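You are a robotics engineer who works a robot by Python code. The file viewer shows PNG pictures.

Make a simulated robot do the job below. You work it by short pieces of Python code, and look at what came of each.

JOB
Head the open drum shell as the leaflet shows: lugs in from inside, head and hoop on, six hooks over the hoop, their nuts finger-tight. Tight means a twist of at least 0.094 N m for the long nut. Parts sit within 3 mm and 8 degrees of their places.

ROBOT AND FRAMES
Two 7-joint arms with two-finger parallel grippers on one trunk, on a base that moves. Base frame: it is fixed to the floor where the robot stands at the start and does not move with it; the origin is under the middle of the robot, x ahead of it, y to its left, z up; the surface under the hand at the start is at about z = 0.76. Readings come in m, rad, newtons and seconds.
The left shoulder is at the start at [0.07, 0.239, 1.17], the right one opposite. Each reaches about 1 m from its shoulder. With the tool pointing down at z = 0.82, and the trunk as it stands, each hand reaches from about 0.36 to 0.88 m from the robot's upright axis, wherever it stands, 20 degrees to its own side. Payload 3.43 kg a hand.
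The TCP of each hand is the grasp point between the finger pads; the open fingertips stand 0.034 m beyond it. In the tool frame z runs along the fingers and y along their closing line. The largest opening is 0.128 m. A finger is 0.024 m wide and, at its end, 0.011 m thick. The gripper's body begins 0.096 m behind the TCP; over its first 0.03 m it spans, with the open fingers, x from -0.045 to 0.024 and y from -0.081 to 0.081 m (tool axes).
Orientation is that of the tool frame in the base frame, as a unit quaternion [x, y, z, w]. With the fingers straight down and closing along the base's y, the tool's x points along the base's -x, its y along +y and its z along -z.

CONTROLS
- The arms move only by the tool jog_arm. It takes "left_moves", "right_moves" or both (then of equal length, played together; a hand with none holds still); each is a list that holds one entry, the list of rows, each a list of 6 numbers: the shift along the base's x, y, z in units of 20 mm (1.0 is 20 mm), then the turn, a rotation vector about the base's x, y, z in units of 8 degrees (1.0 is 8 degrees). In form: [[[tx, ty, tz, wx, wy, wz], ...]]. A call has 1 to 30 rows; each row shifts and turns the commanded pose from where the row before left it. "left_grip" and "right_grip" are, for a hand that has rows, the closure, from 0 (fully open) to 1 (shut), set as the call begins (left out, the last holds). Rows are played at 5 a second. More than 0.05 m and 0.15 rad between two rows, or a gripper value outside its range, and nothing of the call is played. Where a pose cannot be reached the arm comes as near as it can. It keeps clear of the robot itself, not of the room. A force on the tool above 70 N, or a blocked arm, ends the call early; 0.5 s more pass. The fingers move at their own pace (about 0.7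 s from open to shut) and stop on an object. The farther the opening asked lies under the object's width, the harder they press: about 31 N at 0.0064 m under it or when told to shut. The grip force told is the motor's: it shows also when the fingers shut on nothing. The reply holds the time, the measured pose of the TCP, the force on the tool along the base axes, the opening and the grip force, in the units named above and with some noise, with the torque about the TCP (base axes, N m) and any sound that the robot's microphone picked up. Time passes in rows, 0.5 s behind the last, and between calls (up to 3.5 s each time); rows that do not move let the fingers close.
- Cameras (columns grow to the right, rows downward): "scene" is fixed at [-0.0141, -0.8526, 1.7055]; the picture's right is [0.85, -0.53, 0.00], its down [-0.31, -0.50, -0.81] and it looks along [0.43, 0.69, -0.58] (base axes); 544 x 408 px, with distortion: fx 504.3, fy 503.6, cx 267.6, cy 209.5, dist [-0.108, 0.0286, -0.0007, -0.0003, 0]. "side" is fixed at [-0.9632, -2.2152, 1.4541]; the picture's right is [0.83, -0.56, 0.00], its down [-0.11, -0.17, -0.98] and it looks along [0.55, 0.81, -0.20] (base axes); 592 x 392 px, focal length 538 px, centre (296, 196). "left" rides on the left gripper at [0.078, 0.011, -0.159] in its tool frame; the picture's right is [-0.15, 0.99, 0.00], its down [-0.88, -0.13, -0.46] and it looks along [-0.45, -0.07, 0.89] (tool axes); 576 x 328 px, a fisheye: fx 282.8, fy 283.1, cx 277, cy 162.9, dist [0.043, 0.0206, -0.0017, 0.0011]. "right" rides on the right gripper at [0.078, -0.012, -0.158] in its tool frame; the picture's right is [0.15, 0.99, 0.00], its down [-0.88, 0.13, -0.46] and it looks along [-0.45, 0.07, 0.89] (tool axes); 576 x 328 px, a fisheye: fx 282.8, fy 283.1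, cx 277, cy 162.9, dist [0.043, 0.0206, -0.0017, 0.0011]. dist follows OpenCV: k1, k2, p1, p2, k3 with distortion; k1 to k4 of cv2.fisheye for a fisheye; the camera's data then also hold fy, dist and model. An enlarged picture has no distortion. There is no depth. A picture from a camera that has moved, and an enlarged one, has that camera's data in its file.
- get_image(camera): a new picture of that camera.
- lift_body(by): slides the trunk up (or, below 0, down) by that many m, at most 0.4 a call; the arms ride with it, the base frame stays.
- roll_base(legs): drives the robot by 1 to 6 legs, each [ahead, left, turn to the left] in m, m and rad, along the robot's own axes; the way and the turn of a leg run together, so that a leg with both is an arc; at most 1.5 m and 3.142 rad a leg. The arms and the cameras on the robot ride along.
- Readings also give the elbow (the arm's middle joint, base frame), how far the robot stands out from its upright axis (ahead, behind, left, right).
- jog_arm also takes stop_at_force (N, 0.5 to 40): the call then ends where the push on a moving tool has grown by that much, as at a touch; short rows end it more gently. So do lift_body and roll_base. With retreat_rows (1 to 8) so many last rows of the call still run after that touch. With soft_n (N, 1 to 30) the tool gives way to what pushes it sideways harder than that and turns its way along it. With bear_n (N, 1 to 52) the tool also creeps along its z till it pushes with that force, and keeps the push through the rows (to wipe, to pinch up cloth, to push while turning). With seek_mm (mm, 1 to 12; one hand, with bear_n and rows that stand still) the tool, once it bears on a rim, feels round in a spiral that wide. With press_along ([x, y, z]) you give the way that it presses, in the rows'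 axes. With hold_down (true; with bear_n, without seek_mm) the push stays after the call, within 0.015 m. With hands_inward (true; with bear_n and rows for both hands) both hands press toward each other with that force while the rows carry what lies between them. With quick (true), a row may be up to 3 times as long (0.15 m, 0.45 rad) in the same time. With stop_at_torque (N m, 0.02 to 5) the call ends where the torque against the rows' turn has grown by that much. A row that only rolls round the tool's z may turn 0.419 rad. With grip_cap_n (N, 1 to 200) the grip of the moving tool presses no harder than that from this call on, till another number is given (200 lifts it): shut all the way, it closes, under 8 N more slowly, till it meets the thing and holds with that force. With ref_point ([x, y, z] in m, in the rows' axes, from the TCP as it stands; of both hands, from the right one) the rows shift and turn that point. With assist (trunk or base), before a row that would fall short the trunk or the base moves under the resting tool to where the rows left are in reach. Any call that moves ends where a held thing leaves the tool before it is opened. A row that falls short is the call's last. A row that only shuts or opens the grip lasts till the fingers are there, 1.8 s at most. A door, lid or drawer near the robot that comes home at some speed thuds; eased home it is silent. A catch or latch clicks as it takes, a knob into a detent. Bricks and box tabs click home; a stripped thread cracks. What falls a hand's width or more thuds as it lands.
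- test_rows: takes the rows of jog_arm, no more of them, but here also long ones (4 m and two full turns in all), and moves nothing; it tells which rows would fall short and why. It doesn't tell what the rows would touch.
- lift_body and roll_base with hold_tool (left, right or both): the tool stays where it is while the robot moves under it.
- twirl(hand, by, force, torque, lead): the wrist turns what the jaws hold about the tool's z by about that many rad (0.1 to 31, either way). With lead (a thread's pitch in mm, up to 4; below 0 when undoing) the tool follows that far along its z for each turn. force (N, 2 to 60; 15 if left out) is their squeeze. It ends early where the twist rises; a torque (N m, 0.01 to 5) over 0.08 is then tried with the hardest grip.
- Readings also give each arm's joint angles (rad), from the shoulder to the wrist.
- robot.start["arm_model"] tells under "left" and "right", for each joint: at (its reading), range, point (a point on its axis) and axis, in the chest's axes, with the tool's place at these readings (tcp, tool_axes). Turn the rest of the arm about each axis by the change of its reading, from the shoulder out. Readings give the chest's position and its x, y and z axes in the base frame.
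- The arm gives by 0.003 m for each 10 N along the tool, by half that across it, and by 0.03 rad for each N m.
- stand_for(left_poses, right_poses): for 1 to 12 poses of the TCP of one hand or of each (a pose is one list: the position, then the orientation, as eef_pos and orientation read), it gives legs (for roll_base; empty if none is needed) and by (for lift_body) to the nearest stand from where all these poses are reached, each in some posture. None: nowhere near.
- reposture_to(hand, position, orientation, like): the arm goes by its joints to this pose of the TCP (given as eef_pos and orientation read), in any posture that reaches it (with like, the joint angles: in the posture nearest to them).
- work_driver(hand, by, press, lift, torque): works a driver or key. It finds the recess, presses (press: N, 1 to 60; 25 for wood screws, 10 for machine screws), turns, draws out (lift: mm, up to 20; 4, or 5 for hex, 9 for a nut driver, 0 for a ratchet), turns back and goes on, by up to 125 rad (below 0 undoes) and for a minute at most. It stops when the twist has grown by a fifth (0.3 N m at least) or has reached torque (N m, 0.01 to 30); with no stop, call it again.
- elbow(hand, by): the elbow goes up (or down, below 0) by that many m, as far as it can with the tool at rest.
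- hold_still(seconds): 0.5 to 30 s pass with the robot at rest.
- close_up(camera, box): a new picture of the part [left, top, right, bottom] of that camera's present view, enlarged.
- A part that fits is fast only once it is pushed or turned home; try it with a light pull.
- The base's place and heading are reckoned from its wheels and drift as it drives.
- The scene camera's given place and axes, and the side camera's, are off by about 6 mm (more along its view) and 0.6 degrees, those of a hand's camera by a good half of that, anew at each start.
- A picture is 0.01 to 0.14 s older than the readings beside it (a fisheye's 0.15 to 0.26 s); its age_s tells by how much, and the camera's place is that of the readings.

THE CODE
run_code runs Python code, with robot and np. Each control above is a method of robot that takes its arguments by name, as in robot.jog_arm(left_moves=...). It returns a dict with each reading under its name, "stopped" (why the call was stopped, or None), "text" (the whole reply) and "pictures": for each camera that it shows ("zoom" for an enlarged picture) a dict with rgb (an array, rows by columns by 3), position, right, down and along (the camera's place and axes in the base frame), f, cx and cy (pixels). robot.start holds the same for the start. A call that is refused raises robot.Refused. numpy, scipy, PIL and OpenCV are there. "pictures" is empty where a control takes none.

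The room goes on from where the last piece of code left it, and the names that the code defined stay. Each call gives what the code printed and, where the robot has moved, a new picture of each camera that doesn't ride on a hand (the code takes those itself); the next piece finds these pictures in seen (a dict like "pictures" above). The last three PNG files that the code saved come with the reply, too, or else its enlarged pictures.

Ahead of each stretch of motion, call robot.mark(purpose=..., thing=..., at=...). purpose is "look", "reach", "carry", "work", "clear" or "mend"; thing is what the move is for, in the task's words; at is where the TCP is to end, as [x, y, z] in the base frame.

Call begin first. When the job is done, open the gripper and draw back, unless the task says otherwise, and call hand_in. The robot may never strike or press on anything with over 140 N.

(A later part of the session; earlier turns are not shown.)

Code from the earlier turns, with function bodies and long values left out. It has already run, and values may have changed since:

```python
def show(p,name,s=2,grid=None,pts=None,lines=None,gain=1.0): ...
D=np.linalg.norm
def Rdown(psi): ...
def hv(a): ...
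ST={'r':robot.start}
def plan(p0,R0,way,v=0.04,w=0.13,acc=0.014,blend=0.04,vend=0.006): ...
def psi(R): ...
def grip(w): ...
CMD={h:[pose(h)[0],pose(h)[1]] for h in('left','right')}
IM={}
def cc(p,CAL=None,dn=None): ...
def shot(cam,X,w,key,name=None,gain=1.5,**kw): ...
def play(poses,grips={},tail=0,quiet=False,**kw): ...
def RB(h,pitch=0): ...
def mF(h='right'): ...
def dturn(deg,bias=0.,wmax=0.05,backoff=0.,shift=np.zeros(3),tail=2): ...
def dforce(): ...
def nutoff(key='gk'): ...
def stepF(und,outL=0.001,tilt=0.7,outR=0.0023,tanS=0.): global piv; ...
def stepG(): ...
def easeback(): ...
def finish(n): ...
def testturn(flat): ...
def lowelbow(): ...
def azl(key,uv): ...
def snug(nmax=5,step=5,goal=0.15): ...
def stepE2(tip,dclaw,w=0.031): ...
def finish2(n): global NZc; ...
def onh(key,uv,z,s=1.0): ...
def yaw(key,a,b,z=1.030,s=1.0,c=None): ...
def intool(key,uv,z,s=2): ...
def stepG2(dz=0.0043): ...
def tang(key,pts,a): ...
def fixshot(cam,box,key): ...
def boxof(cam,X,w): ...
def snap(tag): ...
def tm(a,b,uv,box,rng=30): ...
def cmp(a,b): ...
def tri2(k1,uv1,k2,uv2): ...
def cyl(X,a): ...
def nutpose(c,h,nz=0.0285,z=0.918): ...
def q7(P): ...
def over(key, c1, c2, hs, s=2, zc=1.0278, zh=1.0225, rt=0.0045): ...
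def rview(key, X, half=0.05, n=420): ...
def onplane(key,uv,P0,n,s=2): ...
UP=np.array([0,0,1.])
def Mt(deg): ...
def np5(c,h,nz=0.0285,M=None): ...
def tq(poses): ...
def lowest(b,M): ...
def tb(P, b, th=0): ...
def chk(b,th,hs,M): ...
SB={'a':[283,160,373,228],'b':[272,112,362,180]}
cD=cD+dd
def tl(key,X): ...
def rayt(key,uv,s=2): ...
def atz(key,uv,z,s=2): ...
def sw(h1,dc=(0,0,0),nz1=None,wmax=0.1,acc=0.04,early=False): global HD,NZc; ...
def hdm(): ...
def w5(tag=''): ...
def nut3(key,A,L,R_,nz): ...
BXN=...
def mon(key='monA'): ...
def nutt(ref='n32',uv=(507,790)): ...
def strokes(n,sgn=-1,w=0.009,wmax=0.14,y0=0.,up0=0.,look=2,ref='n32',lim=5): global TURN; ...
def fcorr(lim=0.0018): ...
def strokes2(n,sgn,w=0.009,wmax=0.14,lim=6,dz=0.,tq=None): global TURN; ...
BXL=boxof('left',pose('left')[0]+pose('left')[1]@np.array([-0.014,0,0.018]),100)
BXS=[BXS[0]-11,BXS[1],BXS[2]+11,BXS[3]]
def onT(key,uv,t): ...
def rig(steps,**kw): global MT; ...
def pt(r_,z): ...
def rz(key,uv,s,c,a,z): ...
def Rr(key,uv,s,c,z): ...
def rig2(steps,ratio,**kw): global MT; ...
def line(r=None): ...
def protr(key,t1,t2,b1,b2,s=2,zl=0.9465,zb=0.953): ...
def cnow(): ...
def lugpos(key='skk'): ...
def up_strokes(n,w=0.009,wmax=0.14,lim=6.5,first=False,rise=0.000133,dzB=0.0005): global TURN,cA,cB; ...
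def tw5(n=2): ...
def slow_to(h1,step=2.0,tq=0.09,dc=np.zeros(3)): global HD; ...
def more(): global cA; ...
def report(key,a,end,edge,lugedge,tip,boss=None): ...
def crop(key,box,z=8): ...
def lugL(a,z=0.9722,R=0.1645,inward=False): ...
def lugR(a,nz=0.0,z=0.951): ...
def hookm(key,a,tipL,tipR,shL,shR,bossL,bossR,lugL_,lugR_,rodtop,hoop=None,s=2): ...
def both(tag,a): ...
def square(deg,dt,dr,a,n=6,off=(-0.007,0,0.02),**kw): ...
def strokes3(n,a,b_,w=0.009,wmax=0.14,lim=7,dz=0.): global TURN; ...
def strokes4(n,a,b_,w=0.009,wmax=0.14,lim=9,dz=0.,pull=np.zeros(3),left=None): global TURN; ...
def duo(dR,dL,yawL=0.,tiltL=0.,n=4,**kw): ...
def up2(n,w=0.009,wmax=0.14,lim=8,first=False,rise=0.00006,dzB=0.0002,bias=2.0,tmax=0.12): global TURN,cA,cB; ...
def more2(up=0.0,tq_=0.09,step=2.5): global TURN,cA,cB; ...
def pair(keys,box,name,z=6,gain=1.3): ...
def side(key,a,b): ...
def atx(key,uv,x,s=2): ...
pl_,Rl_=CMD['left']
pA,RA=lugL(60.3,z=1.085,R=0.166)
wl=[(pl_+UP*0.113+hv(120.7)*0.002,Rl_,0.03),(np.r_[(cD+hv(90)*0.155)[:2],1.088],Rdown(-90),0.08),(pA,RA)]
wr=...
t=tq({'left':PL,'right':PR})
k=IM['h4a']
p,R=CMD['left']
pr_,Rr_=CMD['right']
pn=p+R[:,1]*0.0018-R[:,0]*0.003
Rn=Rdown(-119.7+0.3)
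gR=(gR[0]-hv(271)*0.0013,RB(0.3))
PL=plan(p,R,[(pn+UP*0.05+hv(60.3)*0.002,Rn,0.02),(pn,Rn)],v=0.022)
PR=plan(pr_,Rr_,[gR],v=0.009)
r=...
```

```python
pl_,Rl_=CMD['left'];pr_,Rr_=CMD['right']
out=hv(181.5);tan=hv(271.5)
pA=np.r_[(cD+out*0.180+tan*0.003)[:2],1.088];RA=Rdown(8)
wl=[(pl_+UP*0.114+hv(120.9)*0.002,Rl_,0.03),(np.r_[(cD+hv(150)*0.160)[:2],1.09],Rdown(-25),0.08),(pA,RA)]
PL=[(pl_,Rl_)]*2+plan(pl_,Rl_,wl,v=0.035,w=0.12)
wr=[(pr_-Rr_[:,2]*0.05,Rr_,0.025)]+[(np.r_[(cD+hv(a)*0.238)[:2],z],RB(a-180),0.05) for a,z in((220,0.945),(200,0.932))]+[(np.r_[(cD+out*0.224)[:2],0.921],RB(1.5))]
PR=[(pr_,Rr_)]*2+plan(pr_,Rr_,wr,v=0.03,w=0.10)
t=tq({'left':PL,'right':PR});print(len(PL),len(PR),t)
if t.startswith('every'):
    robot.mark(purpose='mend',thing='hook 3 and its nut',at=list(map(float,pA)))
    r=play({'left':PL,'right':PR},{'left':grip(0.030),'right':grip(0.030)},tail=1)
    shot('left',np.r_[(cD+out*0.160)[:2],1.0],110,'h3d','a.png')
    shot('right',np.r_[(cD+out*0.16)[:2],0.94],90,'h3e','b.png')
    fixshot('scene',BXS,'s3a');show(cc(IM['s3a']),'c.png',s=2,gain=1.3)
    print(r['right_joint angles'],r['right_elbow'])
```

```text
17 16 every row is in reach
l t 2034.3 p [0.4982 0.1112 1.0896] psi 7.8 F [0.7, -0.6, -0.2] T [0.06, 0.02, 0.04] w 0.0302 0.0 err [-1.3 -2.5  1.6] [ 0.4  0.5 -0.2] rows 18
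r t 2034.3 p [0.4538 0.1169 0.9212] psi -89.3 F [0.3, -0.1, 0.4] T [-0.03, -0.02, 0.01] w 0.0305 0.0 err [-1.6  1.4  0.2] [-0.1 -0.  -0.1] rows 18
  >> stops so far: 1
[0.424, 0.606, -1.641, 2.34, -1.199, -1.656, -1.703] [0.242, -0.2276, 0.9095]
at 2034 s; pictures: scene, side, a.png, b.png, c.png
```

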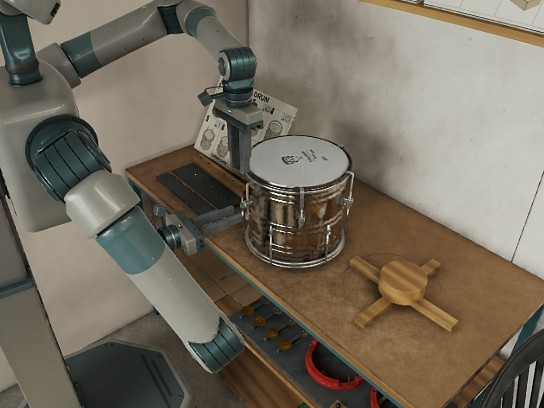

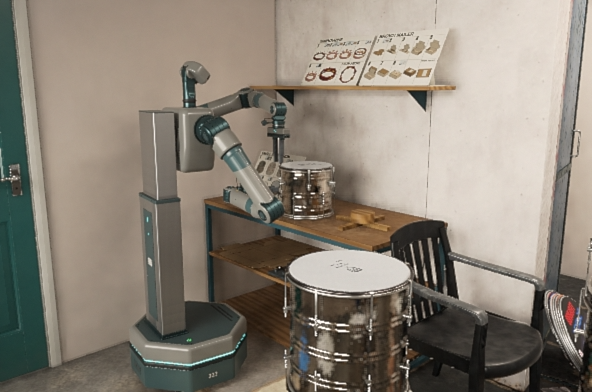

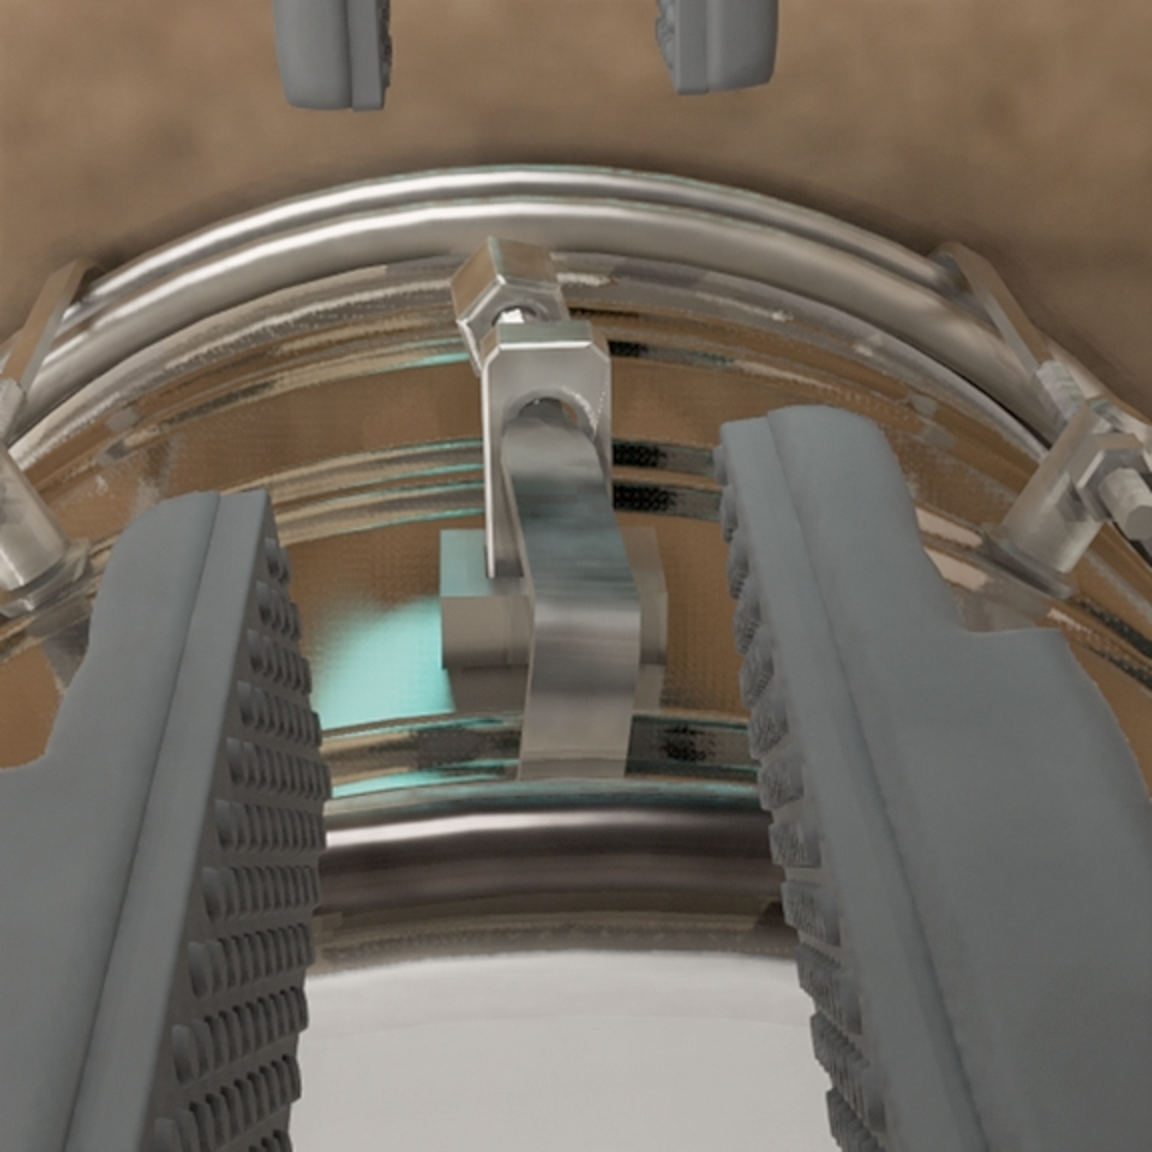

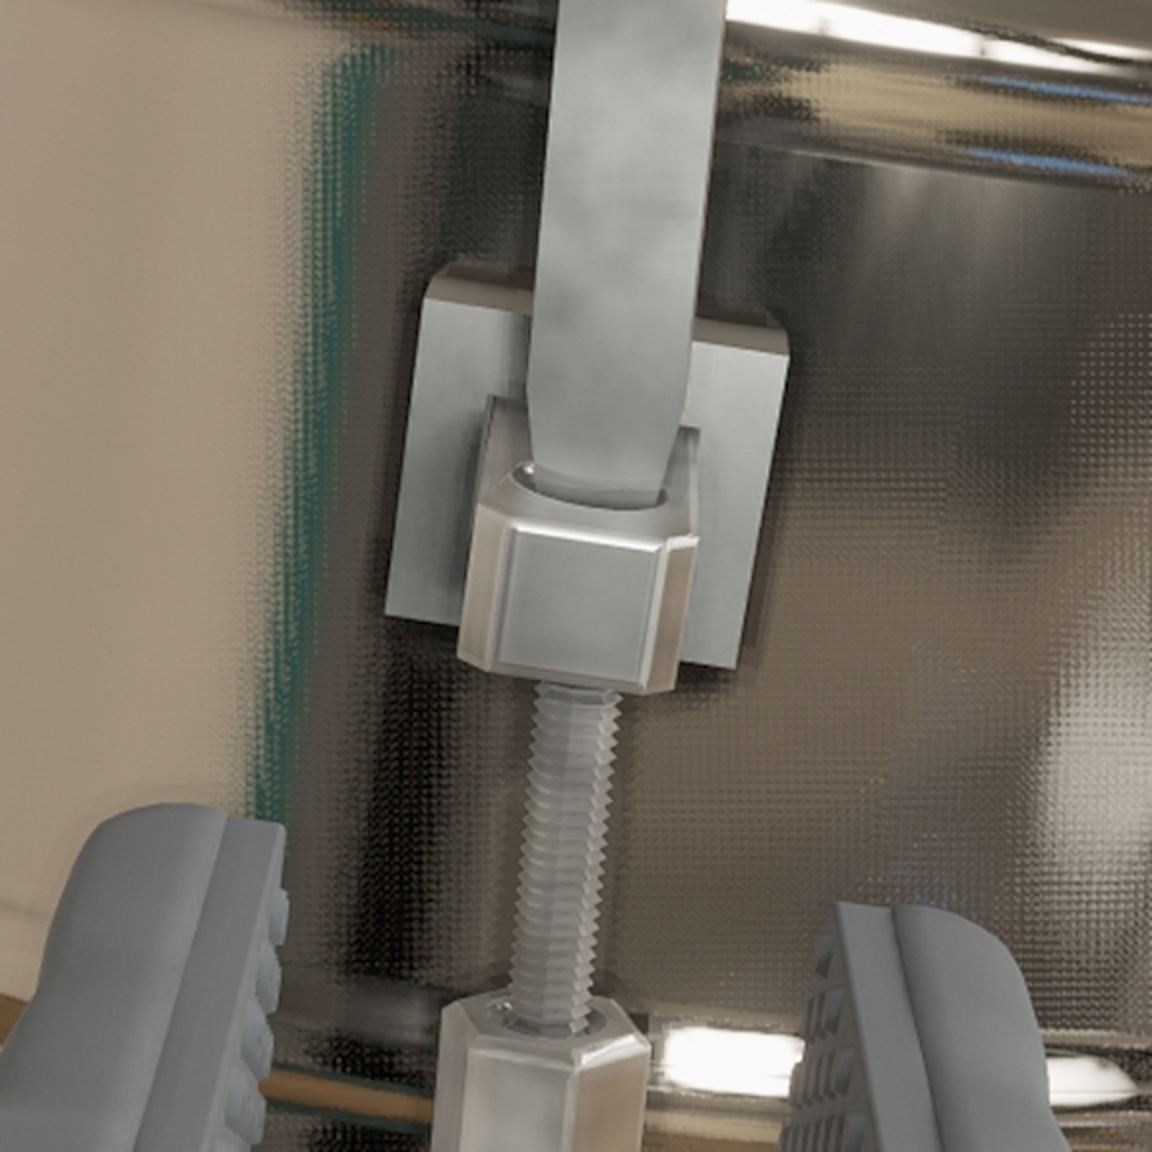

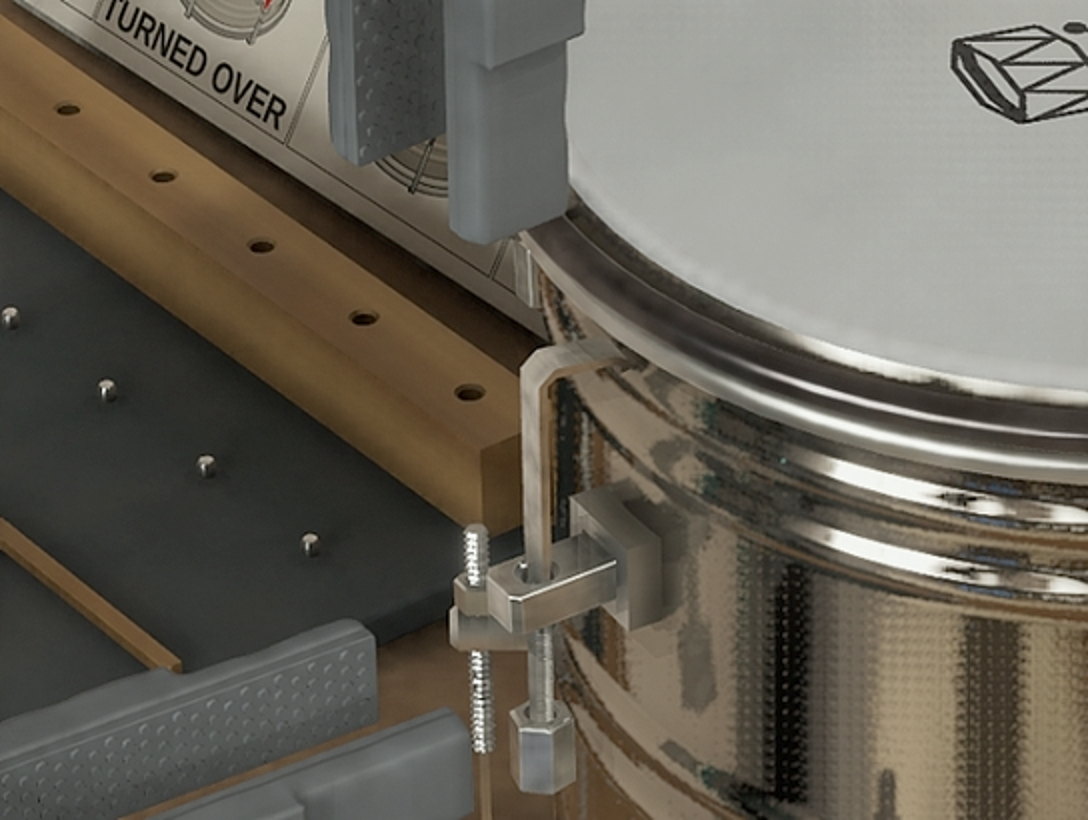

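```python
shot('right',np.r_[(cD+out*0.158)[:2],0.995],90,'h3f','a.png')
shot('right',np.r_[(cD+out*0.16)[:2],0.912],70,'h3g','b.png')
fixshot('scene',[225,180,275,235],'s3b');show(cc(IM['s3b']),'c.png',s=2,gain=1.3);print(BXS,BXN,BXL)
```

```text
[203, 154, 293, 222] [246, 100, 306, 160] [236, 111, 336, 211]
at 2034 s; pictures: a.png, b.png, c.png
```

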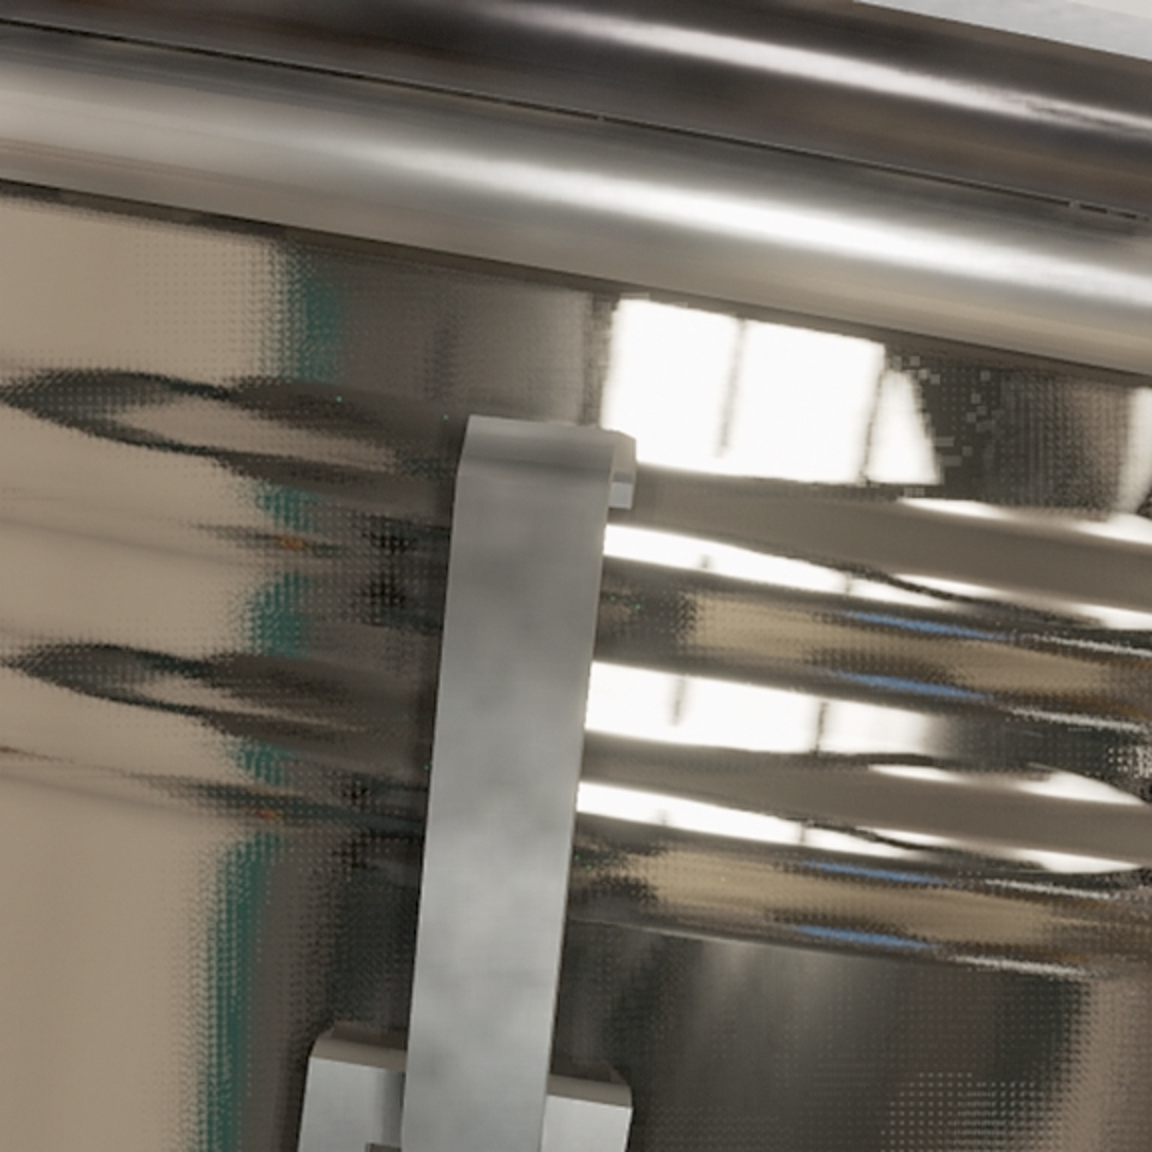

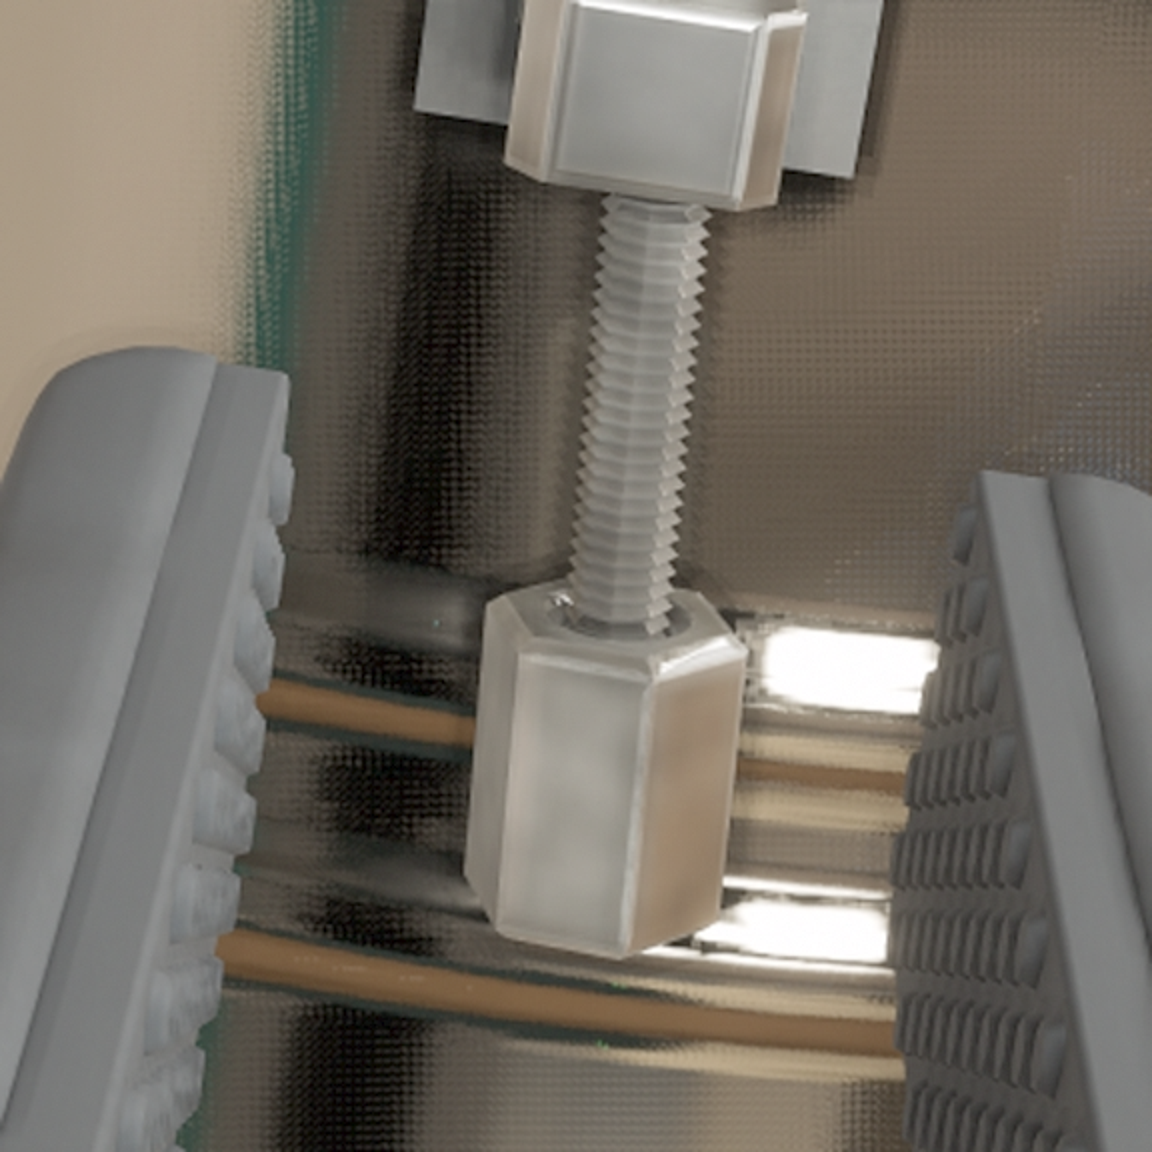

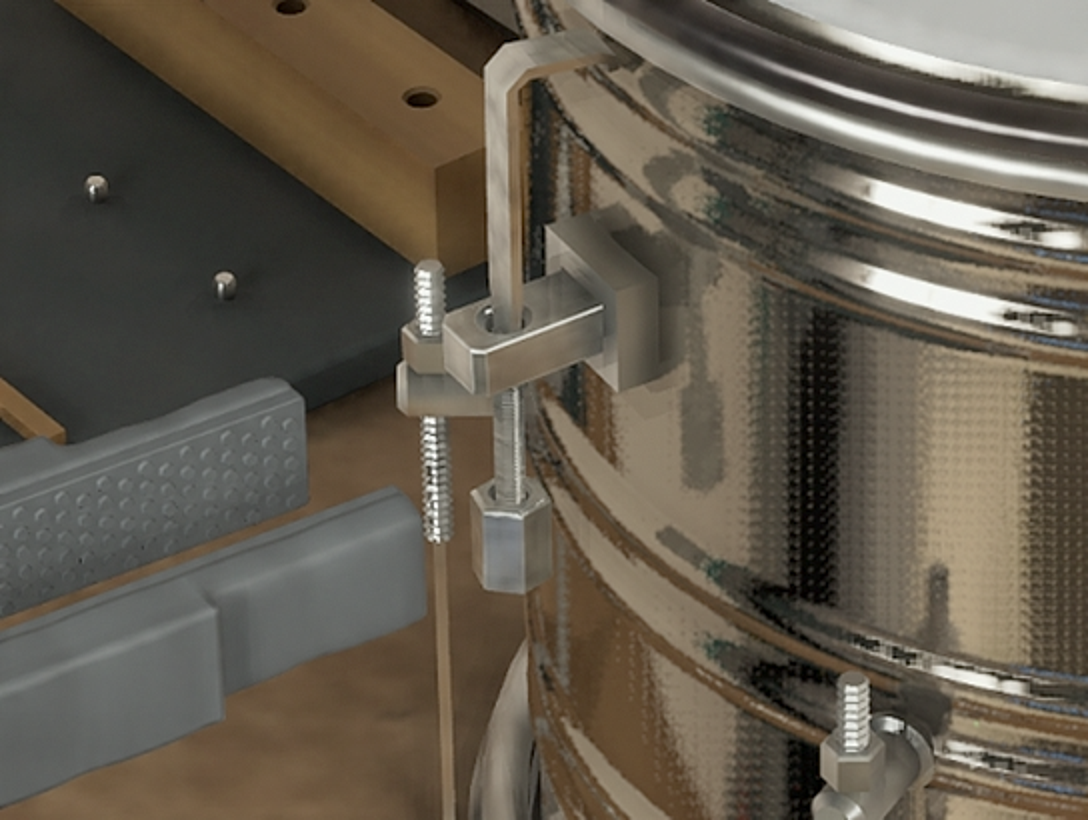

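```python
A=181.5
for n_,a,b in[('sh CW',(458,463),(639,600)),('sh CCW',(611,481),(533,593))]:
    X,e=tri2('h3f',a,'h3d',b);print(n_,cyl(X,A),'%.1f'%(e*1e3))
for n_,a,b in[('sh CW',(458,463),(484,70)),('sh CCW',(611,481),(508,93))]:
    X,e=tri2('h3f',a,'s3b',b);print('scene',n_,cyl(X,A),'%.1f'%(e*1e3))
for n_,a,b in[('tip CW',(513,531),(590,343)),('tip CCW',(661,549),(499,346)),('boss CW',(424,299),(665,593)),('boss CCW',(789,356),(441,597))]:
    X,e=tri2('h3e',a,'h3d',b);print(n_,cyl(X,A),'%.1f'%(e*1e3))
for n_,a,b in[('nut bottom front',(625,957),(491,236)),('nut bottom CW',(496,930),(549,250)),('nut top front',(650,678),(500,280))]:
    X,e=tri2('h3g',a,'h3d',b);print(n_,cyl(X,A),'%.1f'%(e*1e3))
k=IM['h3d'];print('tcpL',cyl(k['tcp'],A),'cmd',cyl(CMD['left'][0],A),psi(k['R']))
k=IM['h3g'];print('tcpR',cyl(k['tcp'],A),'cmd',cyl(CMD['right'][0],A))
yaw('h3d',(520,778),(625,775),1.002,2)
a,b=onh('h3d',(640,620),1.003,2),onh('h3d',(626,772),1.003,2);print('edge',np.degrees(np.arctan2(*(a-b)[[1,0]]))%360-A)
a,b=onh('h3d',(535,615),1.003,2),onh('h3d',(520,775),1.003,2);print('edge',np.degrees(np.arctan2(*(a-b)[[1,0]]))%360-A)
print('hoop',cyl(onh('h3d',(570,778),1.011,2),A),cyl(onh('h3d',(570,812),1.021,2),A))
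P0=np.r_[(cD+out*0.150)[:2],1.0]
print('hoop z',[cyl(onplane('h3f',uv,P0,out),A) for uv in[(560,268),(580,115)]])
```

```text
sh CW r 157.4 t -6.8 z 996.3 1.2
sh CCW r 158.7 t 3.3 z 996.8 1.0
scene sh CW r 156.0 t -7.2 z 996.0 0.7
scene sh CCW r 157.1 t 2.9 z 996.7 0.1
tip CW r 167.8 t -4.5 z 945.4 0.8
tip CCW r 167.9 t 5.1 z 945.7 1.3
boss CW r 141.8 t -12.0 z 953.6 1.2
boss CCW r 142.4 t 12.8 z 953.6 0.6
nut bottom front r 167.1 t 5.6 z 892.7 0.6
nut bottom CW r 164.9 t -1.6 z 892.2 0.7
nut top front r 165.7 t 4.7 z 909.0 0.8
tcpL r 179.3 t 6.2 z 1089.5 cmd r 180.0 t 3.0 z 1088.0 7.850227299488182
tcpR r 225.6 t 0.1 z 921.0 cmd r 224.0 t 0.0 z 921.0
h3d width 9.9 ang 181.7 R 142.1 yaw(ccw) -0.8
edge -5.6323037508643665
edge -6.6637689288722015
hoop r 146.0 t 1.1 z 1011.0 r 147.3 t 1.5 z 1021.0
hoop z ['r 150.0 t -2.3 z 1008.8', 'r 150.0 t -2.5 z 1017.6']
at 2034 s; pictures: none, as the robot has not moved
```

```python
CMD['left']=[CMD['left'][0]+np.array([-0.2,-2.4,1.5])*1e-3,CMD['left'][1]]
def pc(r_,t_,z): return np.r_[(cD+out*r_*1e-3+tan*t_*1e-3)[:2],z*1e-3]
p,R=CMD['left'];pn=pc(163.6,-0.8,1012);Rn=Rdown(-2)
robot.mark(purpose='mend',thing='hook 3',at=list(map(float,pn)))
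PL=plan(p,R,[(pc(165.5,-0.8,1062),Rn,0.015),(pn,Rn)],v=0.018)
r=play({'left':PL},{'left':grip(0.024)},tail=1)
fixshot('left',BXL,'h3h');show(cc(IM['h3h']),'a.png',s=2,gain=1.5)
shot('right',pc(158,0,995),90,'h3i','b.png')
fixshot('scene',BXS,'s3c');show(cc(IM['s3c']),'c.png',s=2,gain=1.3)
```

```text
l t 2036.0 p [0.5147 0.1184 1.013 ] psi -2.1 F [0.0, -0.2, 0.7] T [-0.03, -0.01, 0.0] w 0.0244 0.0 err [-1.1  0.5  1. ] [ 0.2  0.1 -0.1] rows 7
  >> stops so far: 1
at 2036 s; pictures: scene, side, a.png, b.png, c.png
```

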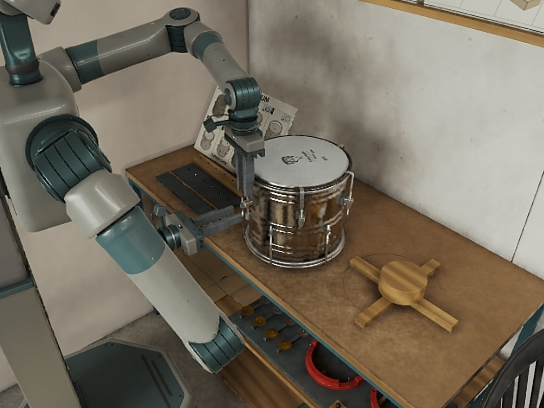

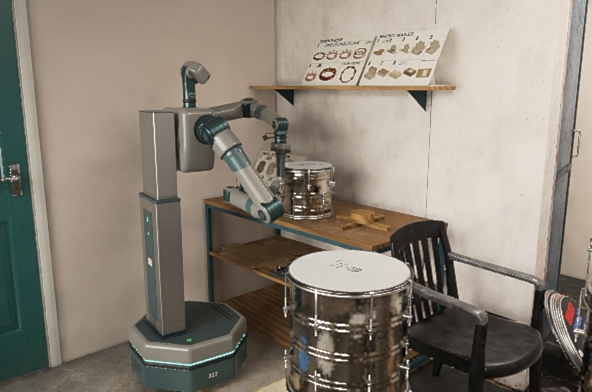

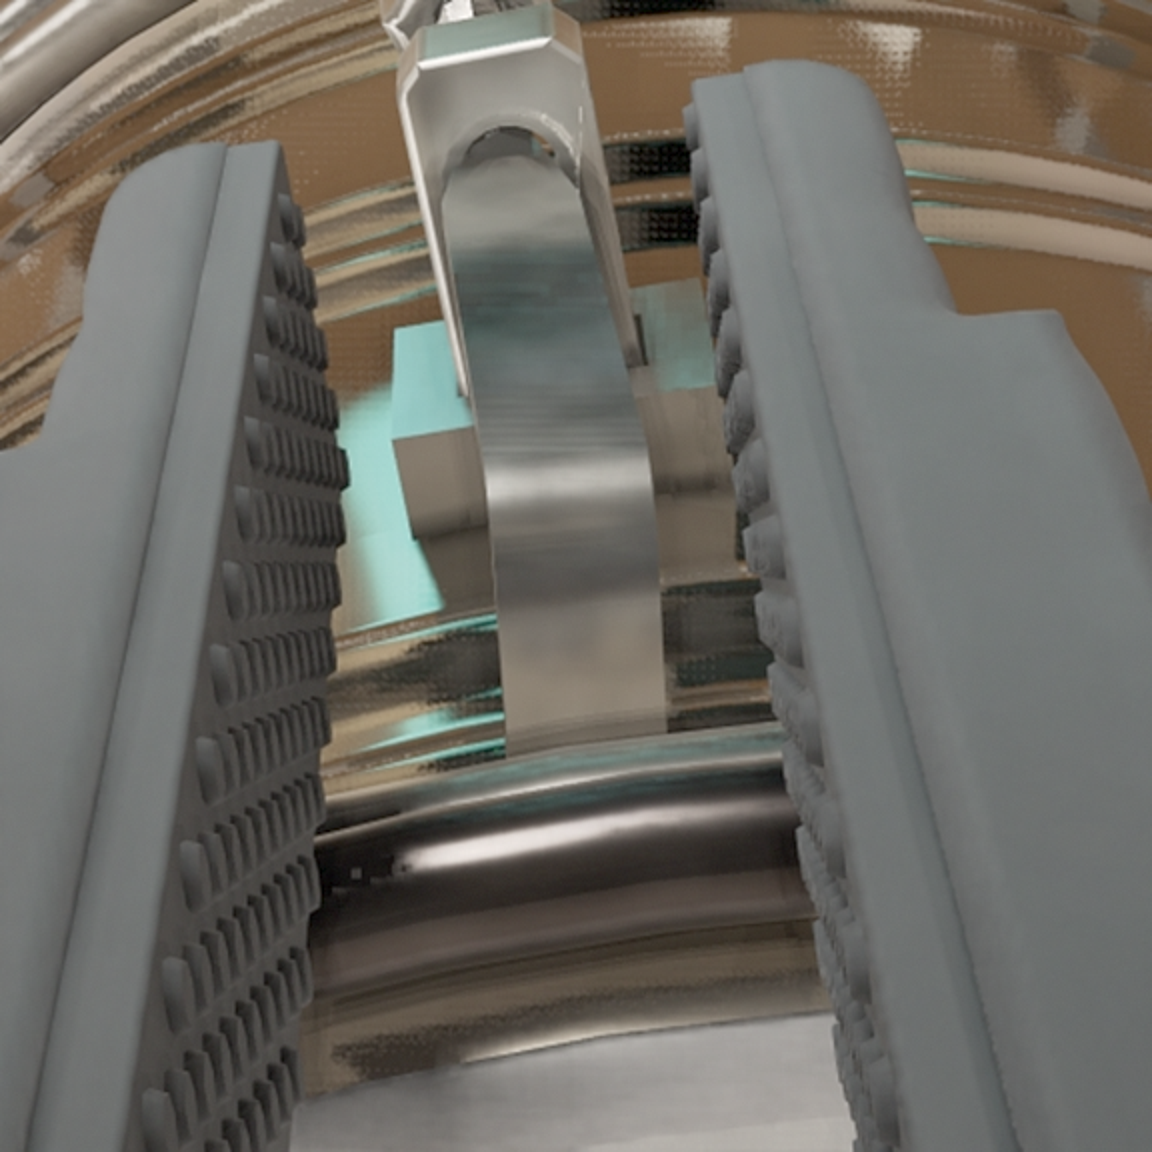

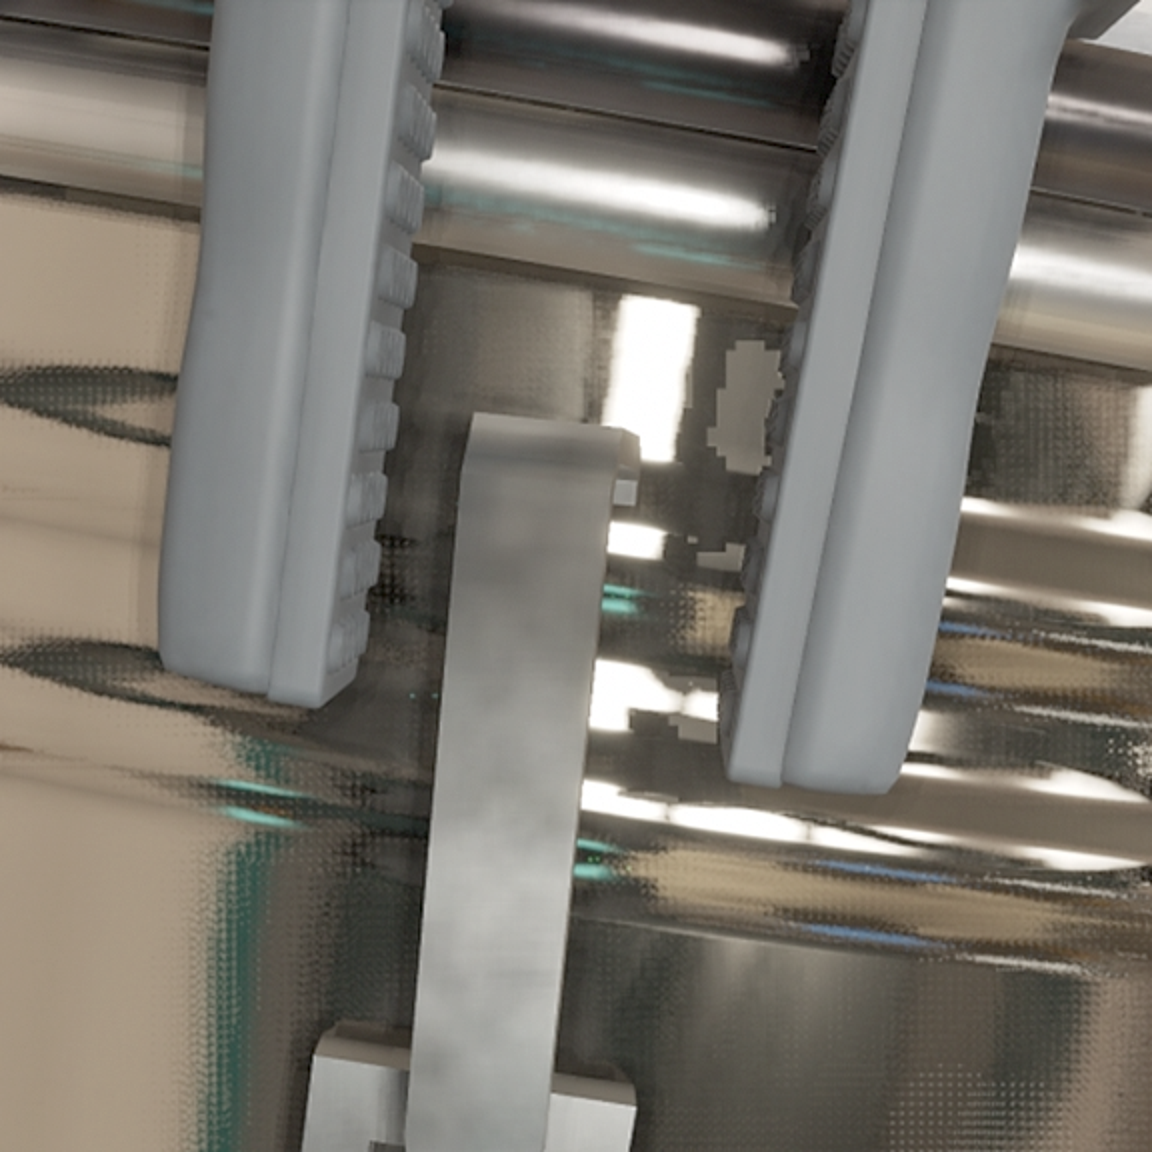

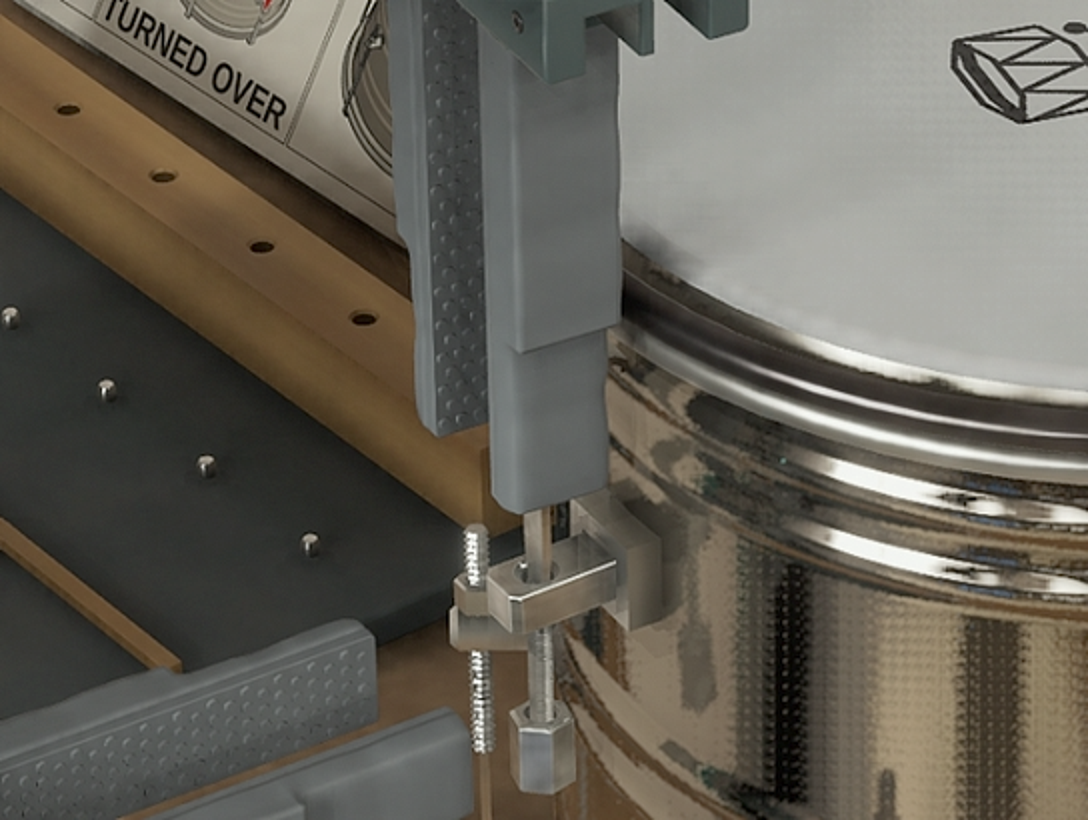

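```python
P0=pc(176,0,980)
print('tips',cyl(onplane('h3i',(318,708),P0,out),A),cyl(onplane('h3i',(728,779),P0,out),A))
P0=pc(157.7,0,980);print('shoulder',cyl(onplane('h3i',(462,460),P0,out),A),cyl(onplane('h3i',(615,478),P0,out),A),'top',cyl(onplane('h3i',(473,413),pc(154.5,0,980),out),A))
for nme,uv,z in[('shL',(486,470),0.0163),('shR',(650,450),0.0163),('tipL',(420,69),0.0675),('tipR',(550,40),0.0675),('holeL',(441,170),0.067),('holeR',(586,140),0.067),('bossL',(392,440),0.0595),('hoop',(590,742),0.0),('hoop2',(590,778),-0.009)]:
    print(nme,(atz('h3h',uv,z)*1e3).round(1))
```

```text
tips r 176.0 t -14.2 z 981.7 r 176.0 t 12.1 z 981.4
shoulder r 157.7 t -7.3 z 996.6 r 157.7 t 2.9 z 997.0 top r 154.5 t -7.0 z 999.4
shL [-4.8 -2.5 16.3]
shR [-4.9  7.4 16.3]
tipL [ 4.4 -5.7 67.5]
tipR [ 5.2  4.  67.5]
holeL [-3.3 -5.3 67. ]
holeR [-2.6  5.6 67. ]
bossL [-21.  -11.7  59.5]
hoop [-15.    1.8   0. ]
hoop2 [-12.1   1.9  -9. ]
at 2036 s; pictures: none, as the robot has not moved
```

```python
p,R=CMD['left'];pn=p-UP*0.0035+out*0.0003
r=play({'left':[((p+pn)/2,R),(pn,R),(pn,R),(pn,R)]},{'left':grip(0.015)},quiet=True)
r=play({'left':[(pn,R)]*2},{'left':1.0})
fixshot('left',BXL,'h3j');show(cc(IM['h3j']),'a.png',s=2,gain=1.5)
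shot('right',pc(158,0,945),130,'h3k','b.png')
fixshot('scene',[225,180,275,235],'s3d');show(cc(IM['s3d']),'c.png',s=2,gain=1.3)
```

```text
l t 2038.0 p [0.5162 0.1178 1.0076] psi -2.1 F [-0.02, 0.07, 0.08] T [-0.02, 0.0, -0.01] w 0.0094 31.0 err [ 0.7 -0.1 -0.9] [ 0.2  0.3 -0.1] rows 2
  >> stops so far: 1
at 2038 s; pictures: scene, side, a.png, b.png, c.png
```

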